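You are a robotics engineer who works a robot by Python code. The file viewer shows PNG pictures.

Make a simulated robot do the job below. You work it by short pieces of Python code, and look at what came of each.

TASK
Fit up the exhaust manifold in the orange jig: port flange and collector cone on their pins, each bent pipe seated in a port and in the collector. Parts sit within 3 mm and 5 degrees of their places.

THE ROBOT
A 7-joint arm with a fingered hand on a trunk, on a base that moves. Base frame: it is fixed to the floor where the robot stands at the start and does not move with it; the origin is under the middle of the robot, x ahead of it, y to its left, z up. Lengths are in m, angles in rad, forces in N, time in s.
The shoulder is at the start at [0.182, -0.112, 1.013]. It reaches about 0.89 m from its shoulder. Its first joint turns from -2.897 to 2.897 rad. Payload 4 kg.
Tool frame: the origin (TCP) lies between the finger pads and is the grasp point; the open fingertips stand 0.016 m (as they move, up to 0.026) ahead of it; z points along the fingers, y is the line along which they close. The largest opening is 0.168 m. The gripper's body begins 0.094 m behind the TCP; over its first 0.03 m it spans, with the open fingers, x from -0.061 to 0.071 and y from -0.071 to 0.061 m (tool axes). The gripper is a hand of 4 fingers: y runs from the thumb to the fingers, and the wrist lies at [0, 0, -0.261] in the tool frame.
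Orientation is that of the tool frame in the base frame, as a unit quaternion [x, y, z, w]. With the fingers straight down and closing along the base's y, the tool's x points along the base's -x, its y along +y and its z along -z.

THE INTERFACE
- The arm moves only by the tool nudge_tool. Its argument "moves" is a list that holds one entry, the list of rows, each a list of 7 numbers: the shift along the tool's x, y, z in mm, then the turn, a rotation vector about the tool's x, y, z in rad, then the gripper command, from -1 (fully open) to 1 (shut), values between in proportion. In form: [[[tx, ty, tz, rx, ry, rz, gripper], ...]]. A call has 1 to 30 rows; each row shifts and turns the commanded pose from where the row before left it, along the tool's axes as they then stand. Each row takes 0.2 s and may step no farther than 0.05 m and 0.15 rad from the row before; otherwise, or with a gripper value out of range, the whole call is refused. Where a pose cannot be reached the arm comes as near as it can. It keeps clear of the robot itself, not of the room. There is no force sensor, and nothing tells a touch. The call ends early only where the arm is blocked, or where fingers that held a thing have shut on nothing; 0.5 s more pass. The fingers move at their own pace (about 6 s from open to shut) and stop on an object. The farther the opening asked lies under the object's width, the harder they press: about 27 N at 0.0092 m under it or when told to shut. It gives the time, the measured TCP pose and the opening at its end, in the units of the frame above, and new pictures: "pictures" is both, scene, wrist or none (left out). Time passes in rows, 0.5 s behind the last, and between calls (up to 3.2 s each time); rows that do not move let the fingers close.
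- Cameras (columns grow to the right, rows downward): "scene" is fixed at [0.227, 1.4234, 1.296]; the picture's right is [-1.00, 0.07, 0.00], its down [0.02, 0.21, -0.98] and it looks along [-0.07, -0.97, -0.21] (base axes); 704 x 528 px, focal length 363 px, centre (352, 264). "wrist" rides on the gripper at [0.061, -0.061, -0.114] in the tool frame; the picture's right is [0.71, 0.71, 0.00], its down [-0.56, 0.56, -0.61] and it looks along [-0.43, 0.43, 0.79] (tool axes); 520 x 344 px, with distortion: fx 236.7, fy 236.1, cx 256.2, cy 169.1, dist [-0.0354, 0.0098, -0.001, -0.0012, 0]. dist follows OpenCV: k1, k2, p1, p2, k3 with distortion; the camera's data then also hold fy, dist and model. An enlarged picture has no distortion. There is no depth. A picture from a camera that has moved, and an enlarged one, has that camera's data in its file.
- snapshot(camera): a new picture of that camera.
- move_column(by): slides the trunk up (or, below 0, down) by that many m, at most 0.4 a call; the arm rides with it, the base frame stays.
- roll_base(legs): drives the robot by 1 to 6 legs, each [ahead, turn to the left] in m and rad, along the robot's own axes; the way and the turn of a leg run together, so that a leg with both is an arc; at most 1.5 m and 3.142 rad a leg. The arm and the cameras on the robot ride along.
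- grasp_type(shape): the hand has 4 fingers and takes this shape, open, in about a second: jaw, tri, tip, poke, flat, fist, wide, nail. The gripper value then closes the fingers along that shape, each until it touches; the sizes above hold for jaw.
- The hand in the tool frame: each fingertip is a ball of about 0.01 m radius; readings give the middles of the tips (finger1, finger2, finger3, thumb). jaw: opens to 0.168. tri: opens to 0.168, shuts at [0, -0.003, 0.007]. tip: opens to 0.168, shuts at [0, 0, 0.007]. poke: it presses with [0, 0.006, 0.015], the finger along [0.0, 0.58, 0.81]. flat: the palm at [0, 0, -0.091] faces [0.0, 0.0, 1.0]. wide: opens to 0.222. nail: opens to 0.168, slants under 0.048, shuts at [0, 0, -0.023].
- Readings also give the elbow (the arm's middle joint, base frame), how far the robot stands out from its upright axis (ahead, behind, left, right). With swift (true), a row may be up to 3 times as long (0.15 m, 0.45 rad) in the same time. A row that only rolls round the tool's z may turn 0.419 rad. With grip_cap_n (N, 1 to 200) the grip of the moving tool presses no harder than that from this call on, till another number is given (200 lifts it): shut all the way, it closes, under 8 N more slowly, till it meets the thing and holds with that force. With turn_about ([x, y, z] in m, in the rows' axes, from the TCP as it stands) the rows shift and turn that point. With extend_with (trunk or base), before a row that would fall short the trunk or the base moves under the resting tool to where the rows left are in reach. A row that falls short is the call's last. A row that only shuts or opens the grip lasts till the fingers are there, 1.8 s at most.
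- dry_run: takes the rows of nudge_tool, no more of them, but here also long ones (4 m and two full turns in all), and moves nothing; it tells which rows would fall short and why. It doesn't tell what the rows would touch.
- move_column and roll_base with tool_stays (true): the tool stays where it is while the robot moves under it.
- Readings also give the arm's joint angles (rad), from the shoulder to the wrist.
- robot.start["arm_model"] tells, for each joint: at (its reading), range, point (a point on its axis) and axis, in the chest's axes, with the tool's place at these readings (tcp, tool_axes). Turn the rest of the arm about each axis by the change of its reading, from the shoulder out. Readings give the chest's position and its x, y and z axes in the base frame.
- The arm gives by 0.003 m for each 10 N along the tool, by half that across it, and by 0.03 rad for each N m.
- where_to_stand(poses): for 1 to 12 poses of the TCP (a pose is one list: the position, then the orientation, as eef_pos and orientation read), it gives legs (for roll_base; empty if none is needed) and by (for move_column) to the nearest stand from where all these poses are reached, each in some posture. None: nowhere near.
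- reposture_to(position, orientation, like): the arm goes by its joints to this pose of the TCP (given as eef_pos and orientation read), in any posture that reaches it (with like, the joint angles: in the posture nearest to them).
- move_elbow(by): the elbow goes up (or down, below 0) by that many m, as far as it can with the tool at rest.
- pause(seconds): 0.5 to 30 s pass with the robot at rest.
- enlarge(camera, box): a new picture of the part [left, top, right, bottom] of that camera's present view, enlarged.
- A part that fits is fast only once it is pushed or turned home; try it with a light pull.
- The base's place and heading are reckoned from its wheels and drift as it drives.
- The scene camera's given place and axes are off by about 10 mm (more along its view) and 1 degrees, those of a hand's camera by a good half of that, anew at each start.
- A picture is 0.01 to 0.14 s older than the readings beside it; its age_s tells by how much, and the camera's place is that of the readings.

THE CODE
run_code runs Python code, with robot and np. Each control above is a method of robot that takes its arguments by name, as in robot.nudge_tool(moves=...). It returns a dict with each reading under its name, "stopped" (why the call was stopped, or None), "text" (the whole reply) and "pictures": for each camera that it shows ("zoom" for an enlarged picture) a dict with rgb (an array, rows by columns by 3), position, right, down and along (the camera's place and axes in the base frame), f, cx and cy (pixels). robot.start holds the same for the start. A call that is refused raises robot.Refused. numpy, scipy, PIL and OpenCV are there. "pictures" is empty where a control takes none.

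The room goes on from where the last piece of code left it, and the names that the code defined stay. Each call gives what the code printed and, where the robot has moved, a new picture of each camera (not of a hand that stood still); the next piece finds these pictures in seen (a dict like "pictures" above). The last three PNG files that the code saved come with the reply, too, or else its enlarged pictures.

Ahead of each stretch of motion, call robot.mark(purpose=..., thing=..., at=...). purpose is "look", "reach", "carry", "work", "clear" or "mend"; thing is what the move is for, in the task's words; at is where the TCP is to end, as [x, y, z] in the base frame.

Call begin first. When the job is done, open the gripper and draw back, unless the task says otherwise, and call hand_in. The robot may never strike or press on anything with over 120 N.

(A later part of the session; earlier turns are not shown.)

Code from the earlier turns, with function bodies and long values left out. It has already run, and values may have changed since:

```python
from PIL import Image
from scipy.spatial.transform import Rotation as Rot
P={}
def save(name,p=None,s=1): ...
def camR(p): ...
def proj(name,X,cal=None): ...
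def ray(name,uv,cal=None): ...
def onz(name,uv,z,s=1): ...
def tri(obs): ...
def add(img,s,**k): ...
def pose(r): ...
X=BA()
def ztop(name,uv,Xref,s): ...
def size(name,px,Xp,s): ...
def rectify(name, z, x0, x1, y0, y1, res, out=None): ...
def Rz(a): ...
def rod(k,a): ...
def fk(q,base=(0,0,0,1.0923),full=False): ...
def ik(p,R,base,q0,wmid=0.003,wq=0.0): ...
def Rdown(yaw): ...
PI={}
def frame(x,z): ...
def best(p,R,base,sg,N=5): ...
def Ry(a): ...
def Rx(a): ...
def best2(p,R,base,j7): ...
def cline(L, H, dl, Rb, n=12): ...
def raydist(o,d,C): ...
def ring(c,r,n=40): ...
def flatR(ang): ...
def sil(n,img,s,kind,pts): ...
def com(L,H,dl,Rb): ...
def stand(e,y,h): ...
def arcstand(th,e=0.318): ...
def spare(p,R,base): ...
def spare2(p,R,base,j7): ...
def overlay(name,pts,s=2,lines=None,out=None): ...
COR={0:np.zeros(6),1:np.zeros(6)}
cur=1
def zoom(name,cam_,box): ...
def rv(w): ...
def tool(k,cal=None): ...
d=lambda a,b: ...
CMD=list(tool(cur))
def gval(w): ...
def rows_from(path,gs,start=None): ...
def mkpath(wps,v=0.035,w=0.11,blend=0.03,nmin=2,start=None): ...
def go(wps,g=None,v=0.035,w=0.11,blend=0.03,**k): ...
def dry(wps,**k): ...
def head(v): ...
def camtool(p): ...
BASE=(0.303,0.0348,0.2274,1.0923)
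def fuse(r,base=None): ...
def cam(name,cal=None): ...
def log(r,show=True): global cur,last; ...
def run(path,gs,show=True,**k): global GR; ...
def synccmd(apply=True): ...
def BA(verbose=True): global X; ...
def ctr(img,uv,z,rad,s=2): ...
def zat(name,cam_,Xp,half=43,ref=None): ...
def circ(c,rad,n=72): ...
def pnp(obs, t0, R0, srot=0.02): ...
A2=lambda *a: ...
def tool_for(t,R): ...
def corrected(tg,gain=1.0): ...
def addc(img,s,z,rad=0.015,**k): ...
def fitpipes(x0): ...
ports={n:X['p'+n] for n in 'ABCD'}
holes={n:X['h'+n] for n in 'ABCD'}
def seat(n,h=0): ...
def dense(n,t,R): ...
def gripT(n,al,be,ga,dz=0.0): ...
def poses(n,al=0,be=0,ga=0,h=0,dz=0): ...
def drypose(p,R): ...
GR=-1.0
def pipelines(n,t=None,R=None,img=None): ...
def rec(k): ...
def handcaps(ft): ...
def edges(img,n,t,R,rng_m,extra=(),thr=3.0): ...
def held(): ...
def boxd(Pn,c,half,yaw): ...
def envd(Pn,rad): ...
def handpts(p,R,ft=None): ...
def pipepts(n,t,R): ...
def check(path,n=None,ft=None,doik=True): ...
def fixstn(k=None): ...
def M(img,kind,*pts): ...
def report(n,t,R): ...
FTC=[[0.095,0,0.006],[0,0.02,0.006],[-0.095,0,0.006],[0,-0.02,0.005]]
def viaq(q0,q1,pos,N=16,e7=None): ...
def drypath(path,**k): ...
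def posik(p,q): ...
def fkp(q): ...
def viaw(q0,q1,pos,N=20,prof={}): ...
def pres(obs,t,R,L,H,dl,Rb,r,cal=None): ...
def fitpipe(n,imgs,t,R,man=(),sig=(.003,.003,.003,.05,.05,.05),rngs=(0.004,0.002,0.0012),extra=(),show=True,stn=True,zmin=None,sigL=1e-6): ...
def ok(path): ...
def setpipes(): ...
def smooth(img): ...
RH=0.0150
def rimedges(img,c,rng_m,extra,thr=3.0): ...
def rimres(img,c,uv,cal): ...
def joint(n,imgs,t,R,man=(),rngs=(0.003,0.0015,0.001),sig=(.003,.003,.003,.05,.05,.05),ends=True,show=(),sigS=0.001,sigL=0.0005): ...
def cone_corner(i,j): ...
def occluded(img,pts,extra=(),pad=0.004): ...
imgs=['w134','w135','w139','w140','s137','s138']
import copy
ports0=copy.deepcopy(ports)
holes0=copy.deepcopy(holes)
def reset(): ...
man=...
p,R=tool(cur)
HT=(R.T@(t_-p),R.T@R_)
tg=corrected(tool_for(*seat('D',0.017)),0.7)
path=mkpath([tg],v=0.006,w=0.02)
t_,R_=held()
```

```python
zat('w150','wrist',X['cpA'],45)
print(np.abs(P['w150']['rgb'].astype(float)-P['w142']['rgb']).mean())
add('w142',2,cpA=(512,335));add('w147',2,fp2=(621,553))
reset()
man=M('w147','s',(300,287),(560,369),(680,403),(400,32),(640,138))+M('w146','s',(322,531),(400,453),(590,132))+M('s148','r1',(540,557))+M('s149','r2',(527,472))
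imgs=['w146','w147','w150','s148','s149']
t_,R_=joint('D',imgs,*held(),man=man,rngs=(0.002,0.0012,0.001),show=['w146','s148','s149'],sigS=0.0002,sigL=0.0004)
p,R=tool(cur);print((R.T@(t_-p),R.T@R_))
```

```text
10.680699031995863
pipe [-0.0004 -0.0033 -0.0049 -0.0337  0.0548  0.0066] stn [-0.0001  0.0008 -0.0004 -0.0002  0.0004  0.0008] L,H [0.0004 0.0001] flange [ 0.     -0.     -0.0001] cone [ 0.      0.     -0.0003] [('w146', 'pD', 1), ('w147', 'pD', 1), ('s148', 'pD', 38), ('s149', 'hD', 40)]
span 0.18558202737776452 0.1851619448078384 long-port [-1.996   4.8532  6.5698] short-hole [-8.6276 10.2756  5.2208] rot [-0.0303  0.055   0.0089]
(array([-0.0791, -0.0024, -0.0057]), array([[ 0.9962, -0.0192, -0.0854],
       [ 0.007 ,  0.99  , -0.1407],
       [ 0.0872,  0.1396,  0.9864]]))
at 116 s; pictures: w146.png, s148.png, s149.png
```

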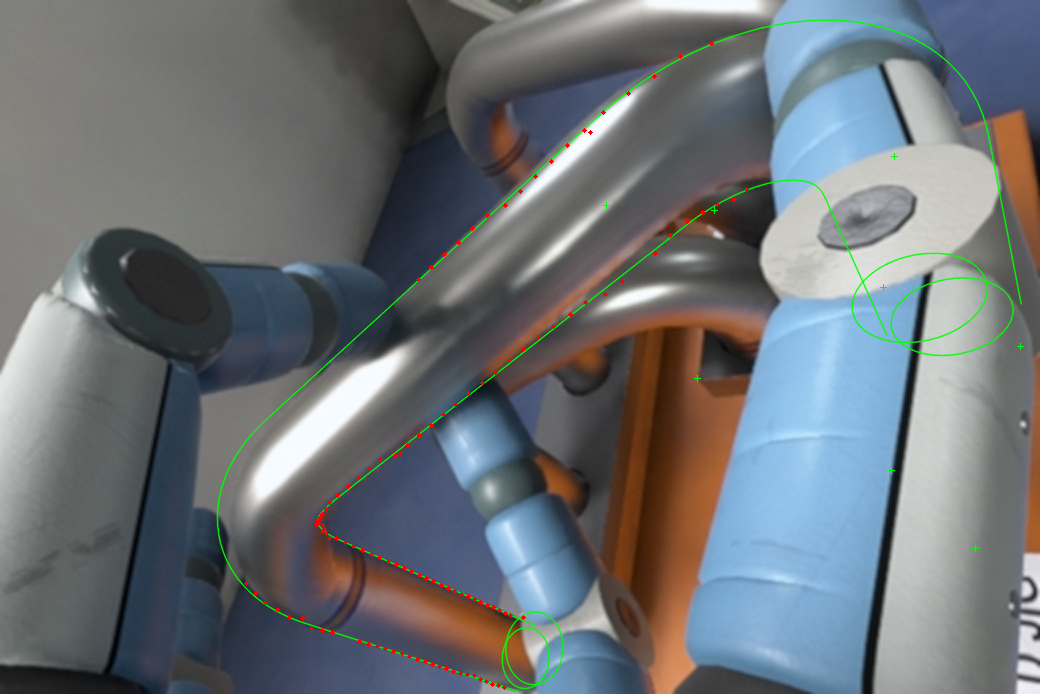

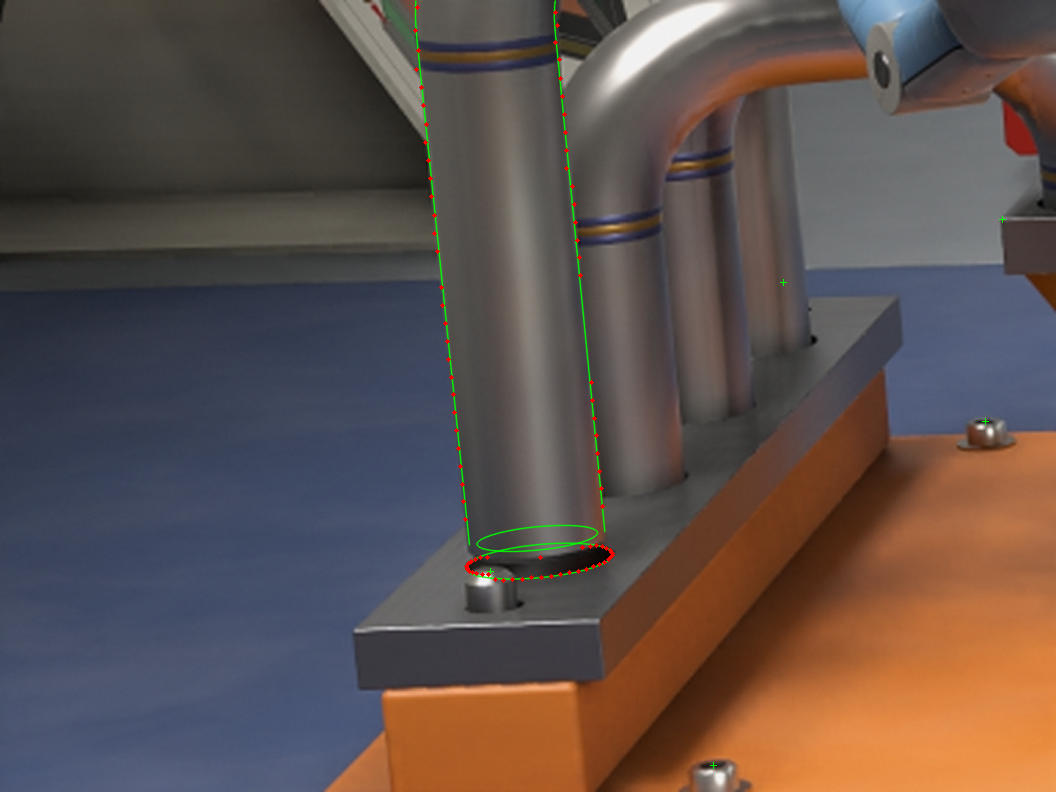

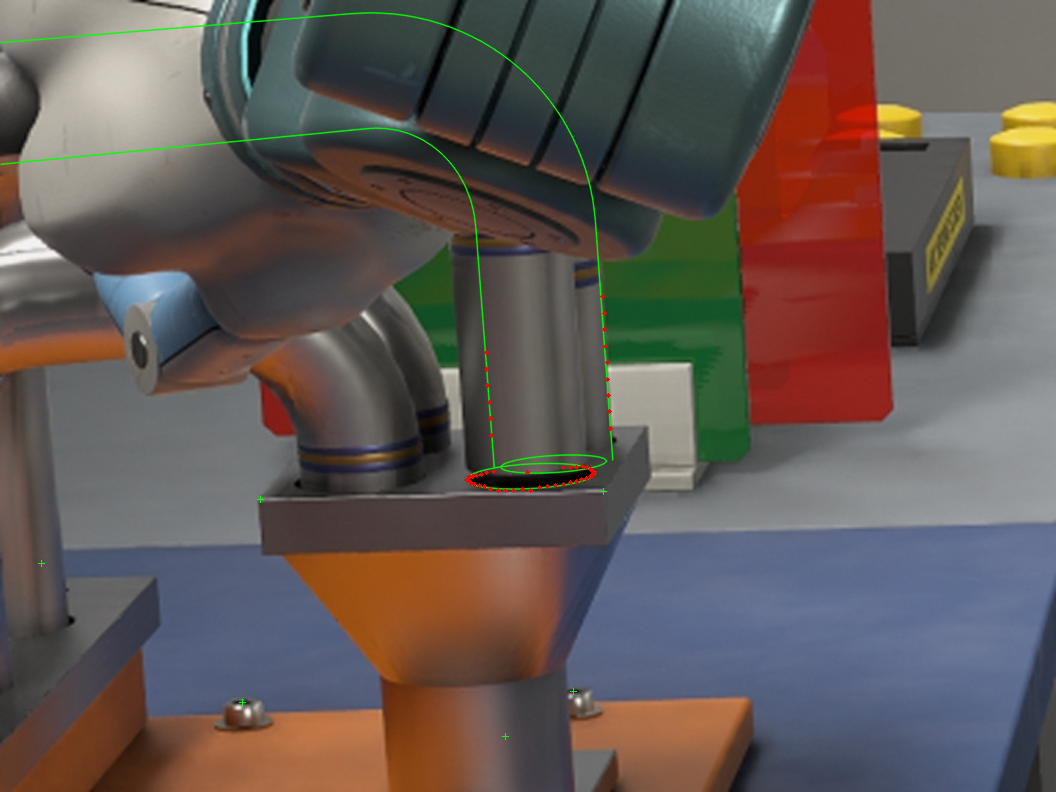

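```python
reset();COR[cur]=np.zeros(6)
man=M('w147','s',(300,287),(560,369),(680,403),(400,32),(640,138))+M('s148','r1',(540,557))+M('s149','r2',(527,472))+M('s149','s',(454,270),(465,440),(573,270),(586,455))+M('s148','s',(422,90),(466,520),(560,80),(603,510))+M('w146','s',(450,249),(500,200),(660,232))
t_,R_=joint('D',imgs,*held(),man=man,rngs=(0.0012,0.001),show=['w146','w150','s148','s149'],sigS=0.0002,sigL=0.0004)
p,R=tool(cur);print((R.T@(t_-p),R.T@R_))
a=[np.array(Image.open(i+'.png')) for i in ['s148','s149']];Image.fromarray(np.hstack([a[0][:,300:800],a[1][:,250:750]])).save('both.png')
import os,time
for i in ['w146','w150']: Image.open(i+'.png').save(i+'b.png')
```

```text
pipe [-0.0003 -0.0008 -0.0011 -0.0279 -0.0013  0.008 ] stn [-0.0001  0.0008 -0.0001 -0.0004  0.0008  0.001 ] L,H [-0.0005 -0.0003] flange [ 0. -0. -0.] cone [ 0.      0.     -0.0001] [('s148', 'pD', 38), ('s149', 'hD', 40)]
span 0.18466825818721358 0.1851928631402847 long-port [-1.7319  4.8228  4.5527] short-hole [-0.6277  3.7118  2.8112] rot [-0.0244 -0.0012  0.0102]
(array([-0.079 ,  0.0003, -0.0058]), array([[ 0.9898, -0.021 , -0.1408],
       [ 0.0001,  0.9892, -0.1466],
       [ 0.1423,  0.1451,  0.9791]]))
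at 116 s; pictures: both.png, w146b.png, w150b.png
```

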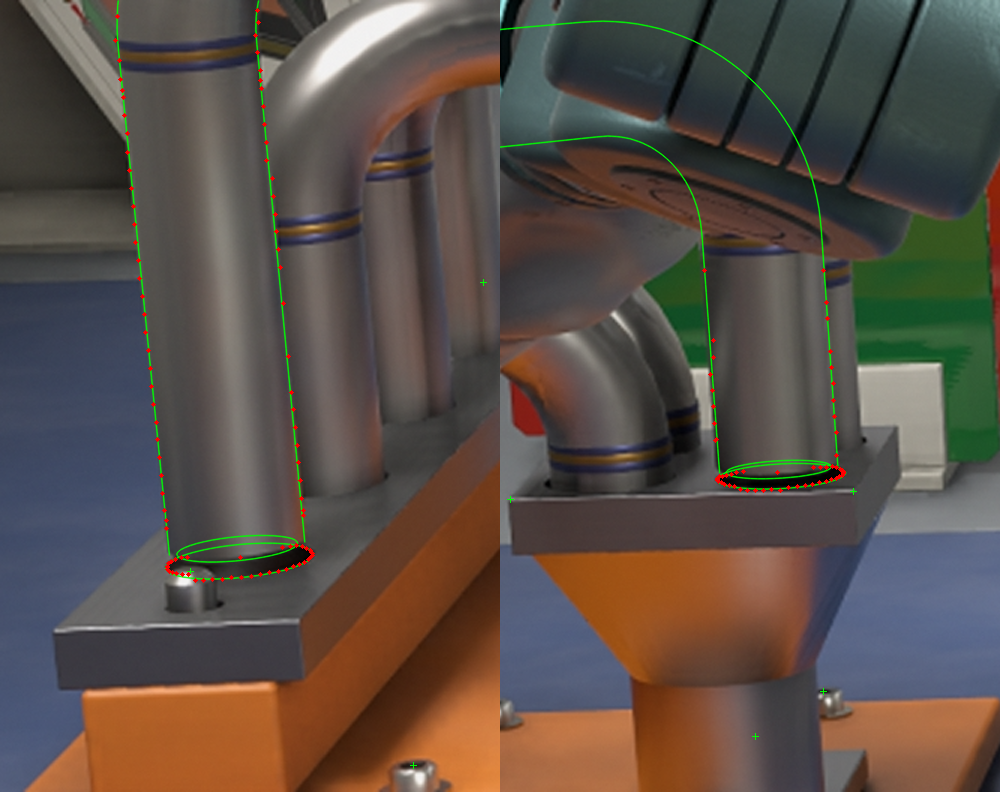

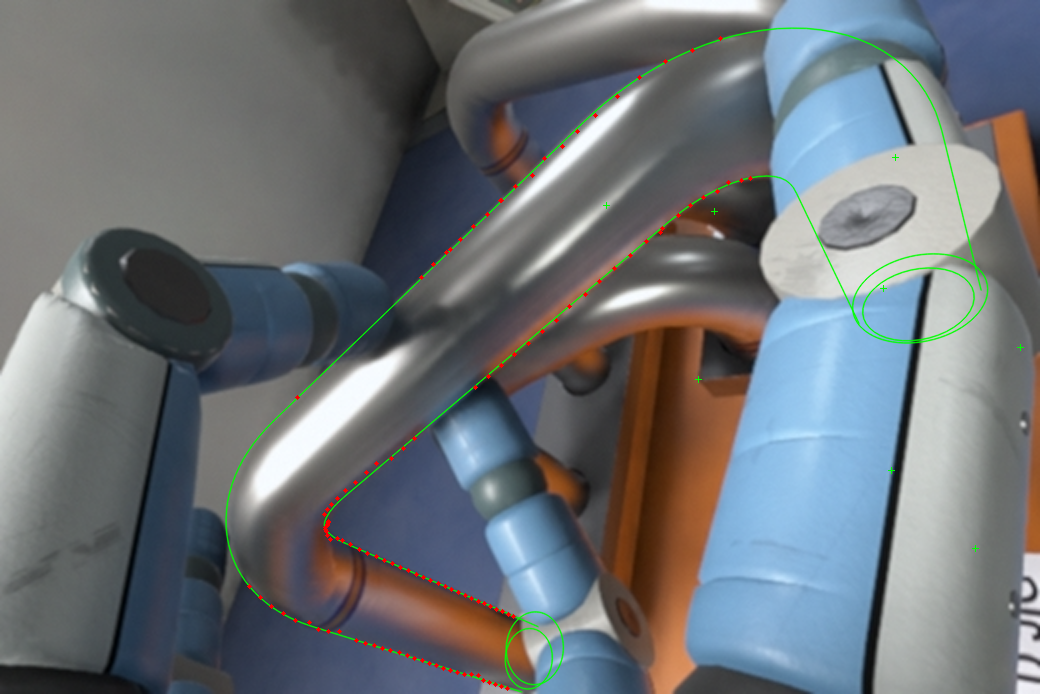

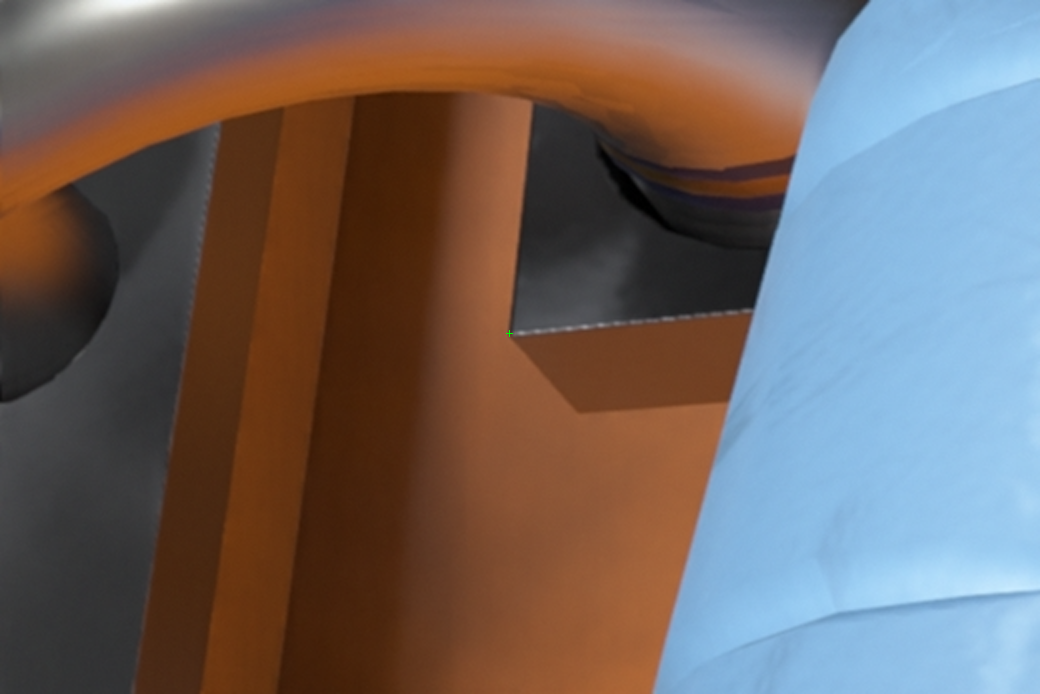

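```python
HT=(R.T@(t_-p),R.T@R_)
tg=corrected(tool_for(*seat('D',0.0165)),1.0);print((tg[0]-CMD[0])*1000)
path=mkpath([tg],v=0.003,w=0.012);run(path,[GR]*len(path))
def shots(k):
    nm=['w%d'%k,'w%d'%(k+1),'w%d'%(k+2),'s%d'%(k+3),'s%d'%(k+4)]
    zoom(nm[0],'wrist',[150,20,440,290]);zoom(nm[1],'wrist',[218,240,338,320]);zat(nm[2],'wrist',X['cpA'],45)
    zat(nm[3],'scene',ports0['D']+[0,0,0.04],32);zat(nm[4],'scene',holes0['D']+[0,0,0.02],32)
    return nm
def showall(nm,t,R):
    for i in nm: overlay(i,{m:X[m] for m in X if m[:2] in('sc','fp','cp')},s=2 if i[0]=='w' else 1.5,lines=[circ(ports[a],RH) for a in 'BD']+[circ(holes['D'],RH)]+pipelines('D',t,R,i)[:2])
    last3(nm)
def last3(nm,w=(1,2)):
    a=[np.array(Image.open(i+'.png')) for i in nm[3:]];Image.fromarray(np.hstack([a[0][:,300:800],a[1][:,250:750]])).save('both.png')
    for j in w: Image.open(nm[j]+'.png').save(nm[j]+'b.png')
imgs=shots(151);showall(imgs,*held());print(proj(imgs[2],X['cpA'])*2,proj(imgs[1],X['fp2'])*2)
```

```text
[-0.1751 -1.1245 -0.6508]
stn 48 stopped None t=117.3 eef_pos=[0.709, -0.0113, 1.0732] orientation=[-0.255, 0.713, -0.62, 0.206] width=0.0272 fingertips=[[0.0999, 0.0005, 0.0039], [0.0002, 0.0202, 0.0048], [-0.0972, 0.0001, 0.0051], [0.0001, -0.0199, 0.005]] joint angles=[-1.803, 1.772, 0.412, 2.379, 1.279, -0.323, -2.025] chest position=[0.3028, 0.0346, 1.0928] trunk travel left (down, up)=[-0.577, 0.013]
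  fused-cmd [-0.4312 -1.5579 -0.6657] [-0.0007  0.0025  0.0017] read-fused [ 0.1195 -0.458  -0.188 ]
[517.358  345.3369] [592.6714 644.9583]
at 117 s; pictures: scene, wrist, both.png, w152b.png, w153b.png
```

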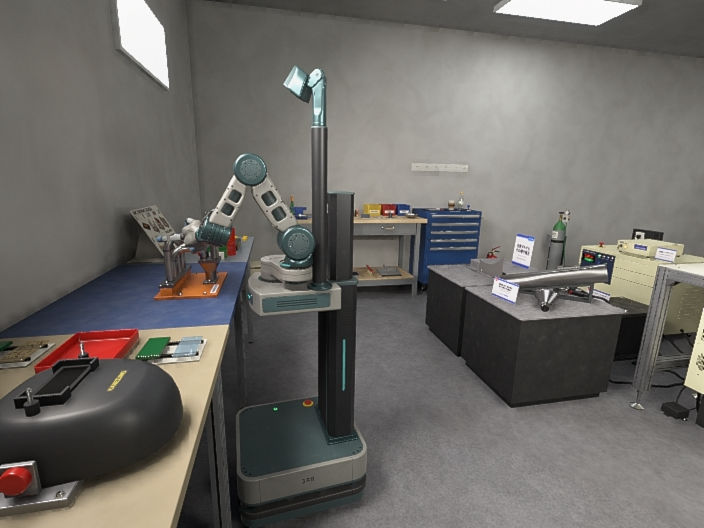

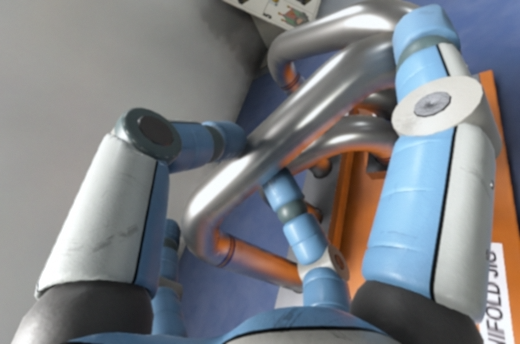

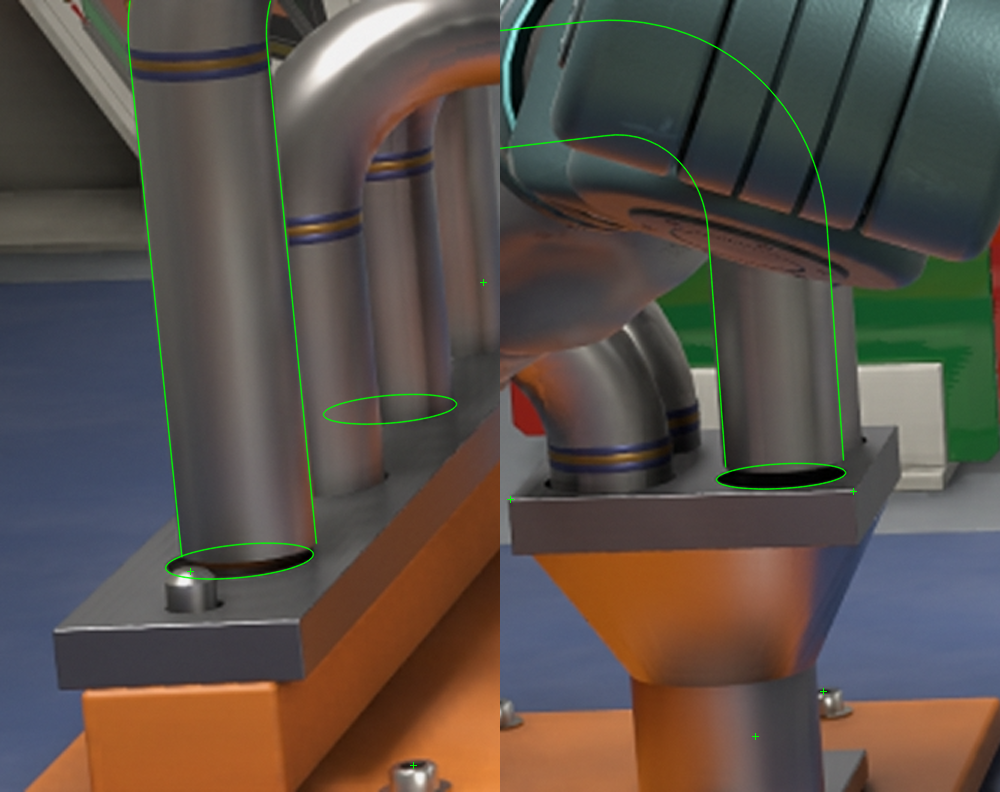

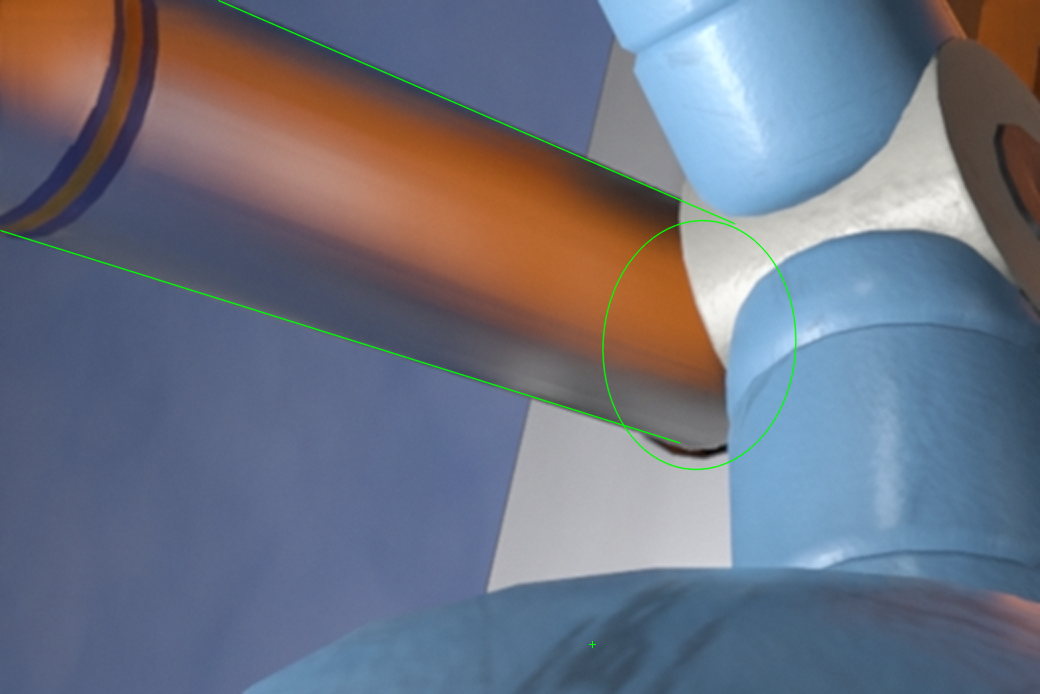

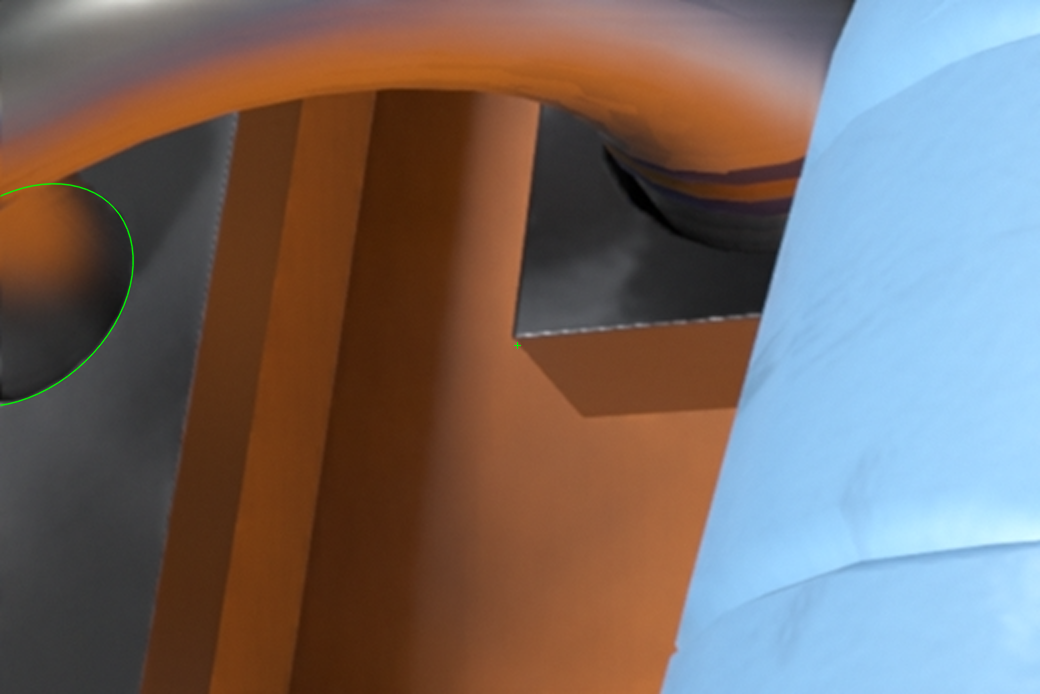

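```python
add('w153',2,cpA=(514,338))
_rimedges=globals().get('_rimedges',rimedges)
MANRIM={('w152','D'):np.array([(652,442),(672,453),(695,458),(715,456),(727,452)])/2}
def rimedges(i,c,rg,ext):
    if (i,'D') in MANRIM and np.linalg.norm(c-ports['D'])<0.005: return MANRIM[(i,'D')]
    return _rimedges(i,c,rg,ext)
reset()
man=M('w152','s',(300,324),(560,408),(665,441),(400,70),(640,177))+M('s154','r1',(550,565))+M('s155','r2',(533,475))+M('s155','s',(461,290),(473,440),(591,450))
t_,R_=joint('D',imgs,*held(),man=man,rngs=(0.0012,0.001),show=imgs,sigS=0.0004,sigL=0.0004);last3(imgs,(0,1))
p,R=tool(cur);print((R.T@(t_-p),R.T@R_))
```

```text
pipe [ 0.002   0.0005 -0.0002  0.0037 -0.0304  0.0061] stn [-0.0004  0.0007 -0.0001  0.0001  0.0002  0.0004] L,H [-0.0003  0.0001] flange [ 0.0001 -0.0004 -0.0002] cone [-0.     -0.0001  0.0003] [('w152', 'pD', 5), ('s154', 'pD', 35), ('s155', 'hD', 44)]
span 0.18488532488343604 0.18507482872669428 long-port [-3.9229 -0.7009  1.8729] short-hole [ 0.876  -5.1354  1.4649] rot [ 0.0013 -0.0357  0.0031]
(array([-0.0766,  0.0006, -0.0074]), array([[ 0.985 , -0.0277, -0.1703],
       [ 0.0018,  0.9886, -0.1505],
       [ 0.1725,  0.1479,  0.9738]]))
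at 117 s; pictures: both.png, w151b.png, w152b.png
```

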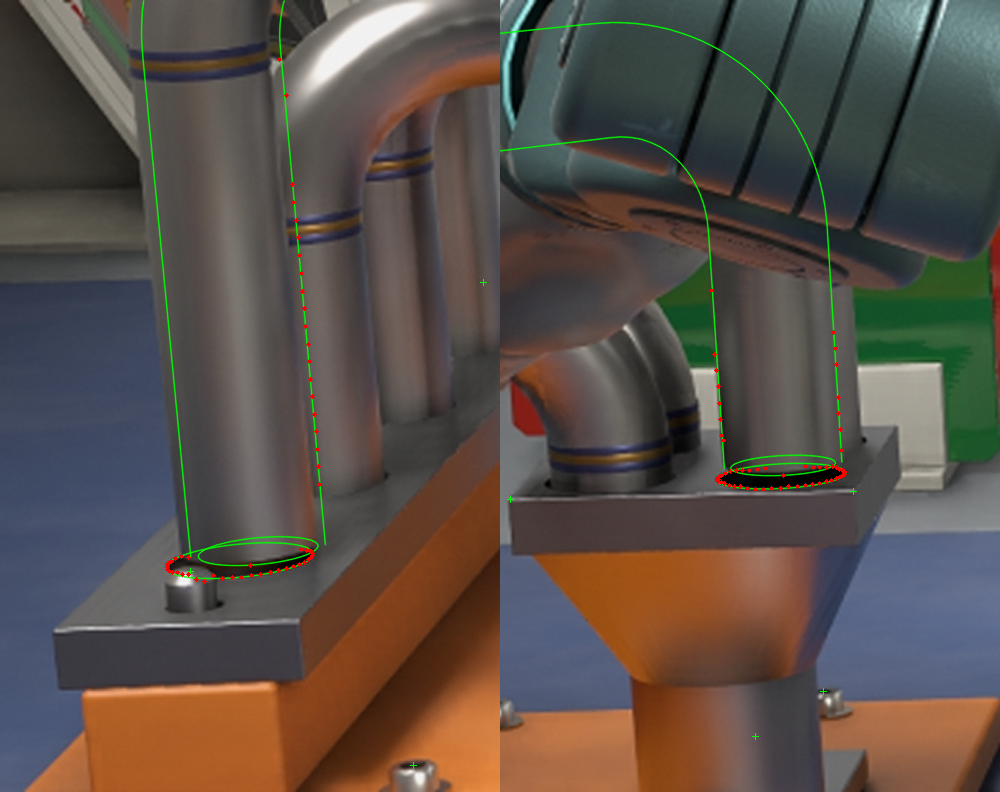

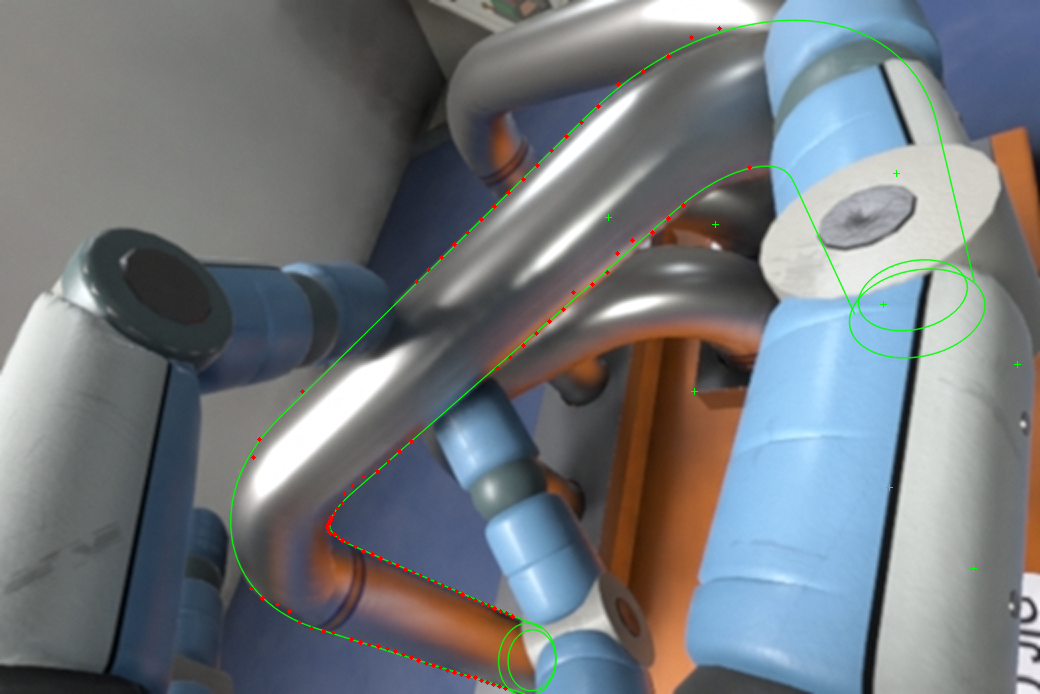

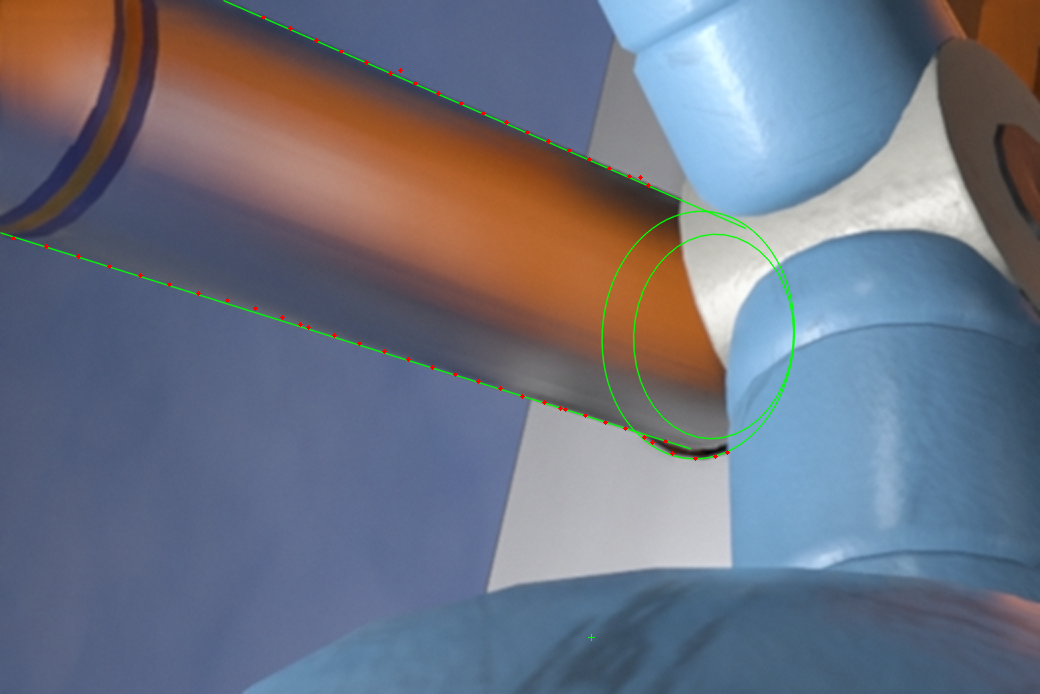

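```python
reset();COR[cur]=np.zeros(6)
man2=man+M('s154','s',(430,64),(454,300),(476,520),(568,55),(586,230),(612,510))
t_,R_=joint('D',imgs,*held(),man=man2,rngs=(0.001,0.001),sig=(.001,.001,.001,.01,.01,.01),show=imgs,sigS=0.0004,sigL=0.0004);last3(imgs,(0,1))
p,R=tool(cur);print((R.T@(t_-p),R.T@R_))
```

```text
pipe [-0.0002  0.0005 -0.0002 -0.0013 -0.0062  0.0024] stn [-0.0004  0.0008  0.0002  0.0001  0.0002  0.0001] L,H [-0.0002 -0.    ] flange [ 0.0001 -0.0004 -0.0002] cone [-0.     -0.0001  0.0004] [('w152', 'pD', 5), ('s154', 'pD', 35), ('s155', 'hD', 44)]
span 0.1849817247953129 0.1850936206276225 long-port [-1.9609 -0.3529  1.7298] short-hole [-0.1694 -1.8549  2.0076] rot [-0.0036 -0.0115 -0.0006]
(array([-0.0789,  0.0008, -0.0056]), array([[ 0.9889, -0.0233, -0.1469],
       [ 0.0017,  0.9894, -0.1455],
       [ 0.1487,  0.1437,  0.9784]]))
at 117 s; pictures: both.png, w151b.png, w152b.png
```

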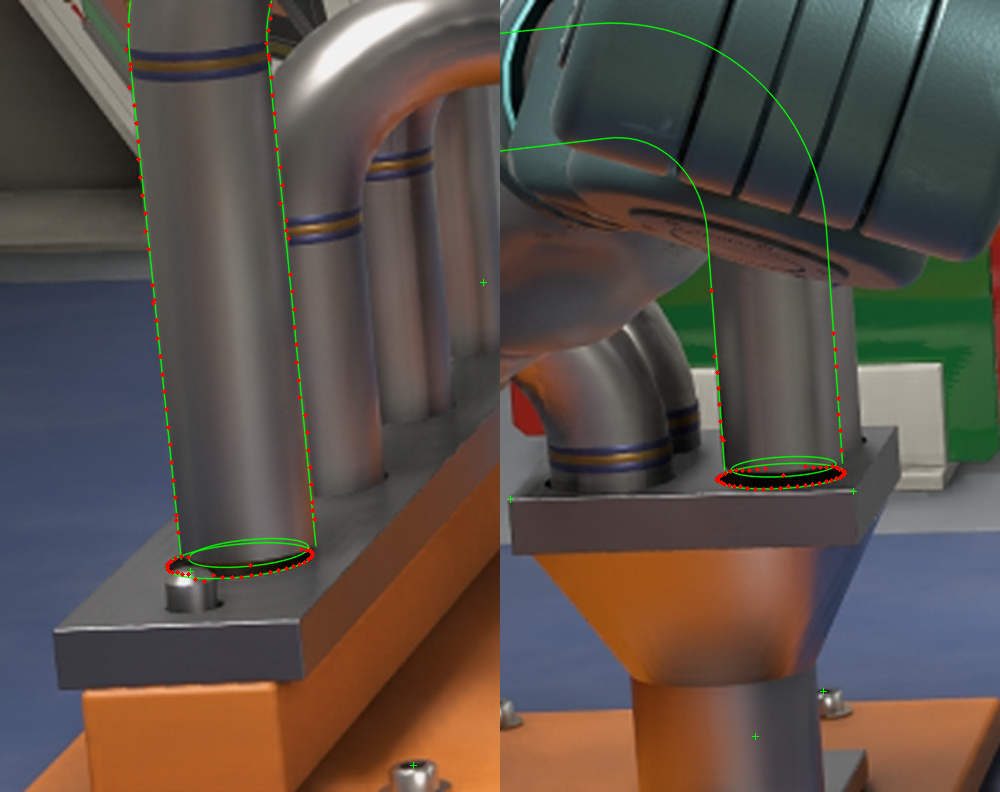

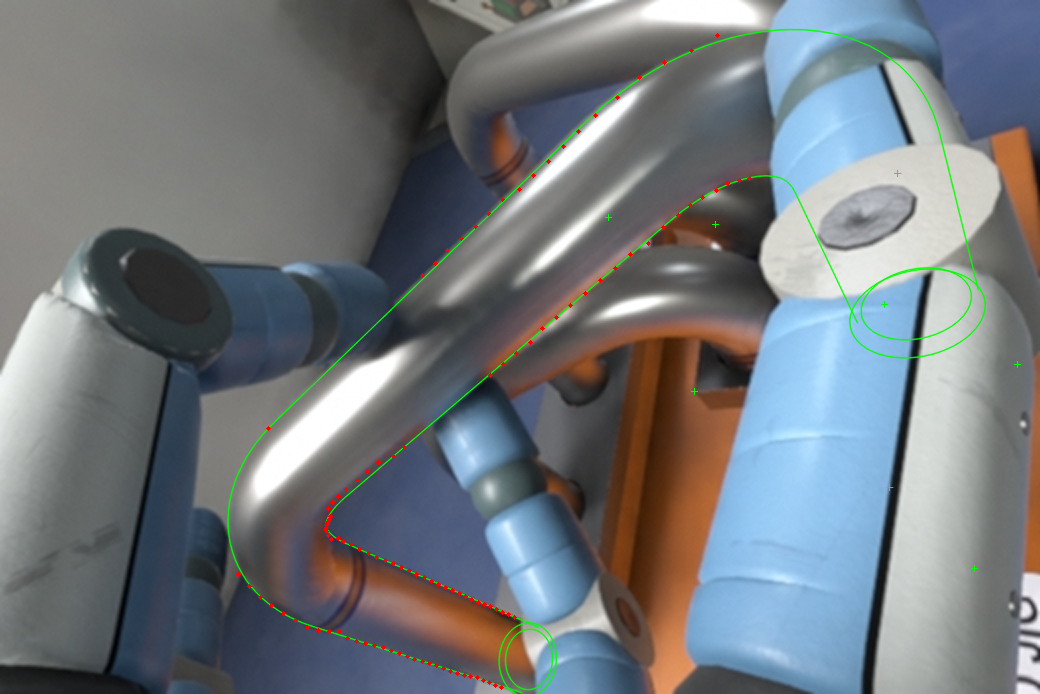

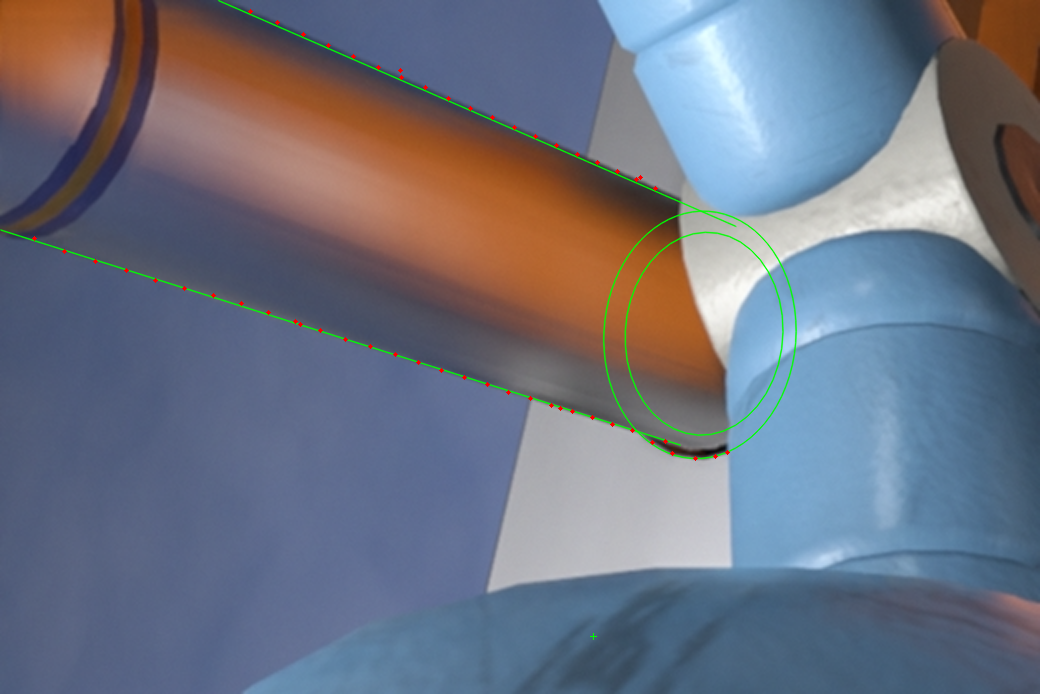

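```python
HT=((HT[0]+R.T@(t_-p))/2,Rot.from_matrix([HT[1],R.T@R_]).mean().as_matrix())
ports0=copy.deepcopy(ports);holes0=copy.deepcopy(holes)
tg=(CMD[0]+[0.0010,0.0008,0.0],Rz(-0.008)@CMD[1])
path=mkpath([tg],v=0.003,w=0.012);run(path,[GR]*len(path))
imgs=shots(156);showall(imgs,*held());print(proj(imgs[2],X['cpA'])*2)
```

```text
stn 49 stopped None t=118.1 eef_pos=[0.7104, -0.0084, 1.0723] orientation=[-0.252, 0.714, -0.621, 0.203] width=0.0272 fingertips=[[0.0999, 0.0005, 0.0039], [0.0002, 0.0202, 0.0048], [-0.0972, 0.0001, 0.0051], [0.0001, -0.0199, 0.005]] joint angles=[-1.847, 1.806, 0.44, 2.332, 1.283, -0.298, -2.035] chest position=[0.3032, 0.0356, 1.0929] trunk travel left (down, up)=[-0.577, 0.013]
  fused-cmd [-0.4568 -1.8362 -1.9826] [ 0.0004  0.0008 -0.0018] read-fused [0.545  1.9203 0.2289]
[519.548  345.3895]
at 118 s; pictures: scene, wrist, both.png, w157b.png, w158b.png
```

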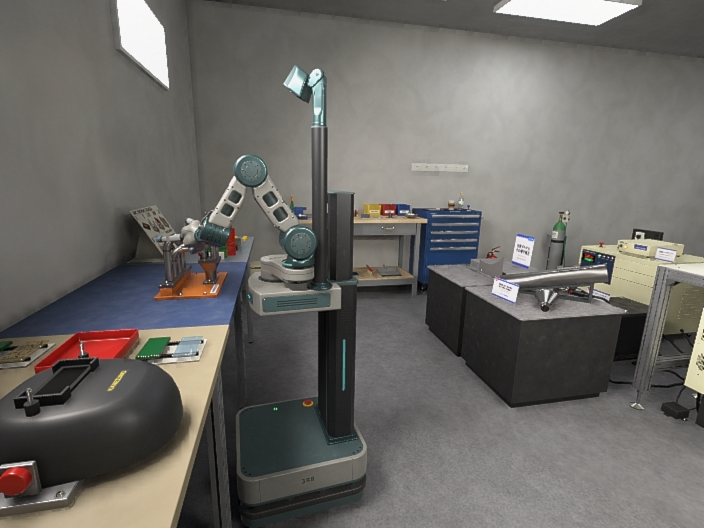

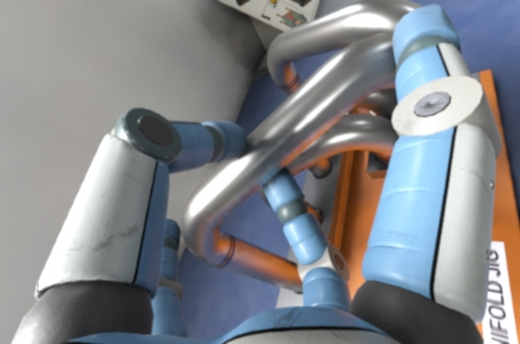

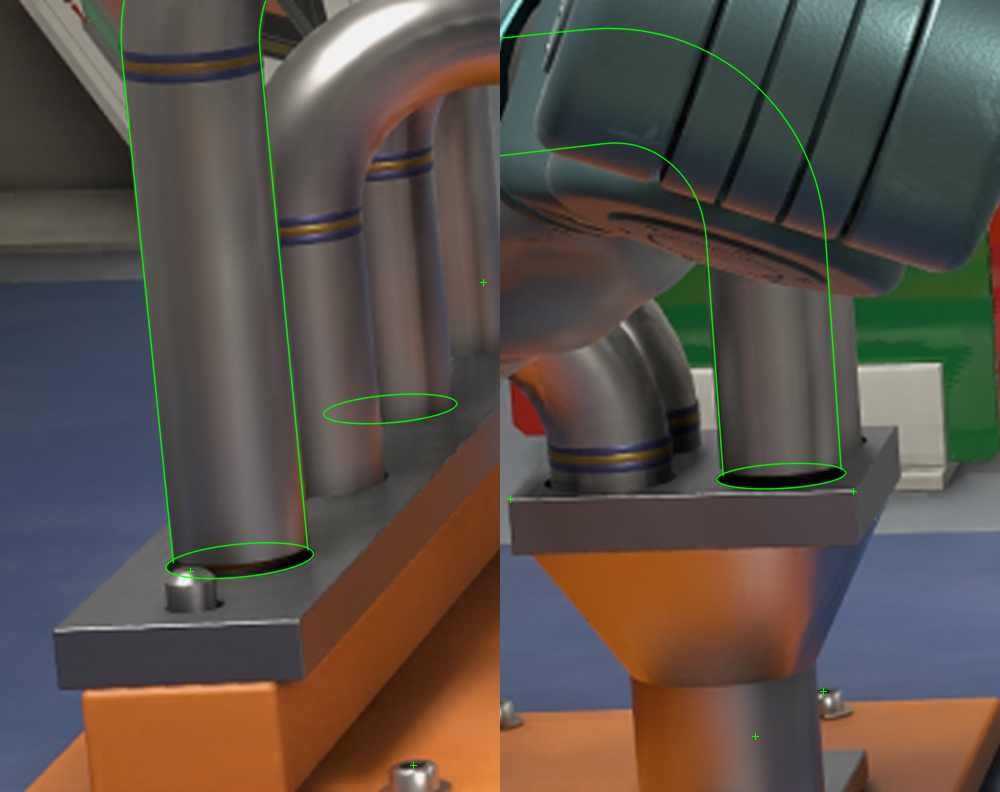

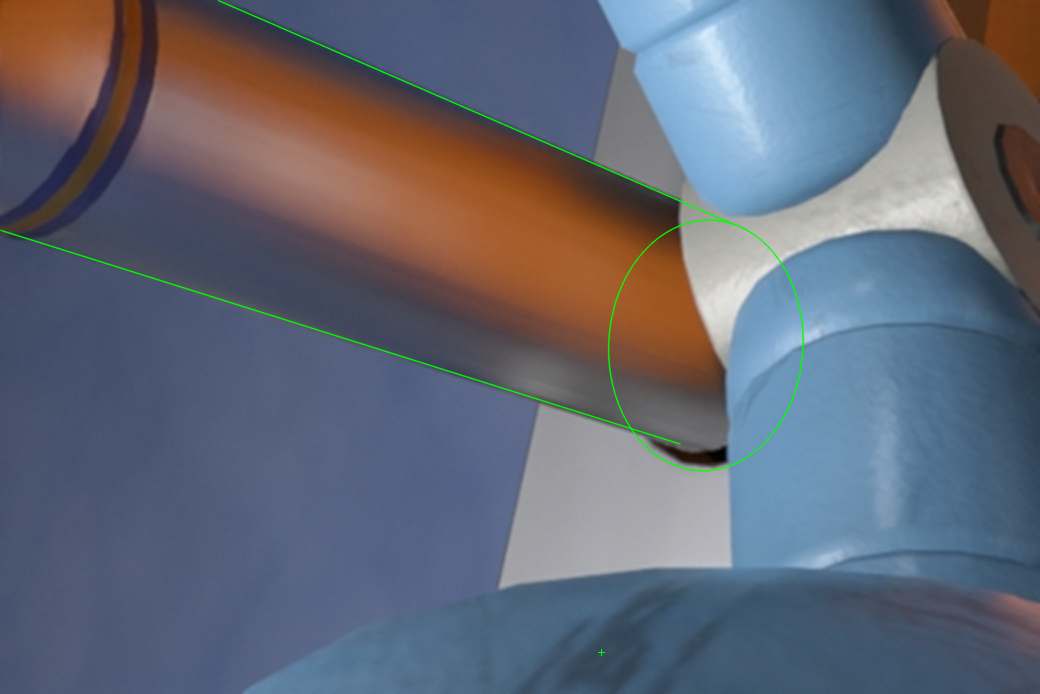

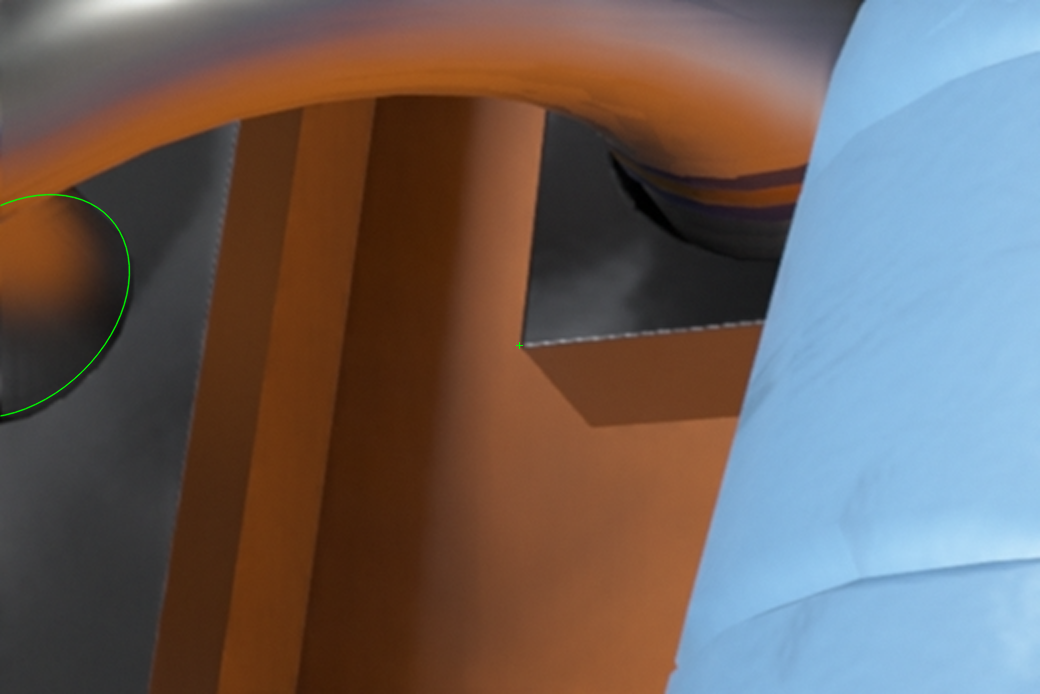

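```python
add('w158',2,cpA=(522,346))
MANRIM[('w157','D')]=np.array([(654,445),(676,460),(700,466),(716,465),(727,461)])/2
reset()
man=M('w157','s',(300,324),(560,408),(665,441),(400,76),(640,181))+M('s159','r1',(543,566))+M('s160','r2',(532,477))+M('s160','s',(459,290),(470,440),(589,450))+M('s159','s',(422,66),(446,300),(469,520),(560,57),(578,230),(604,510))
t_,R_=joint('D',imgs,*held(),man=man,rngs=(0.001,0.001),sig=(.0005,.0005,.0005,.004,.004,.004),show=imgs,sigS=0.0004,sigL=0.0004);last3(imgs,(0,1))
p,R=tool(cur);print((R.T@(t_-p),R.T@R_))
```

```text
pipe [-0.0002 -0.0003 -0.0001 -0.0015 -0.0025 -0.0005] stn [0.     0.0003 0.0005 0.     0.0002 0.    ] L,H [-0.0003 -0.0003] flange [ 0.0001 -0.0003 -0.0002] cone [-0.     -0.0001  0.0006] [('w157', 'pD', 5), ('s159', 'pD', 33), ('s160', 'hD', 39)]
span 0.18493137274394475 0.18501837028836285 long-port [-0.1572 -0.5027  1.1691] short-hole [ 0.147  -0.6469  1.405 ] rot [-0.0038 -0.0006 -0.0004]
(array([-0.0789,  0.0009, -0.0058]), array([[ 0.989 , -0.0215, -0.1463],
       [ 0.0001,  0.9895, -0.1448],
       [ 0.1479,  0.1432,  0.9786]]))
at 118 s; pictures: both.png, w156b.png, w157b.png
```

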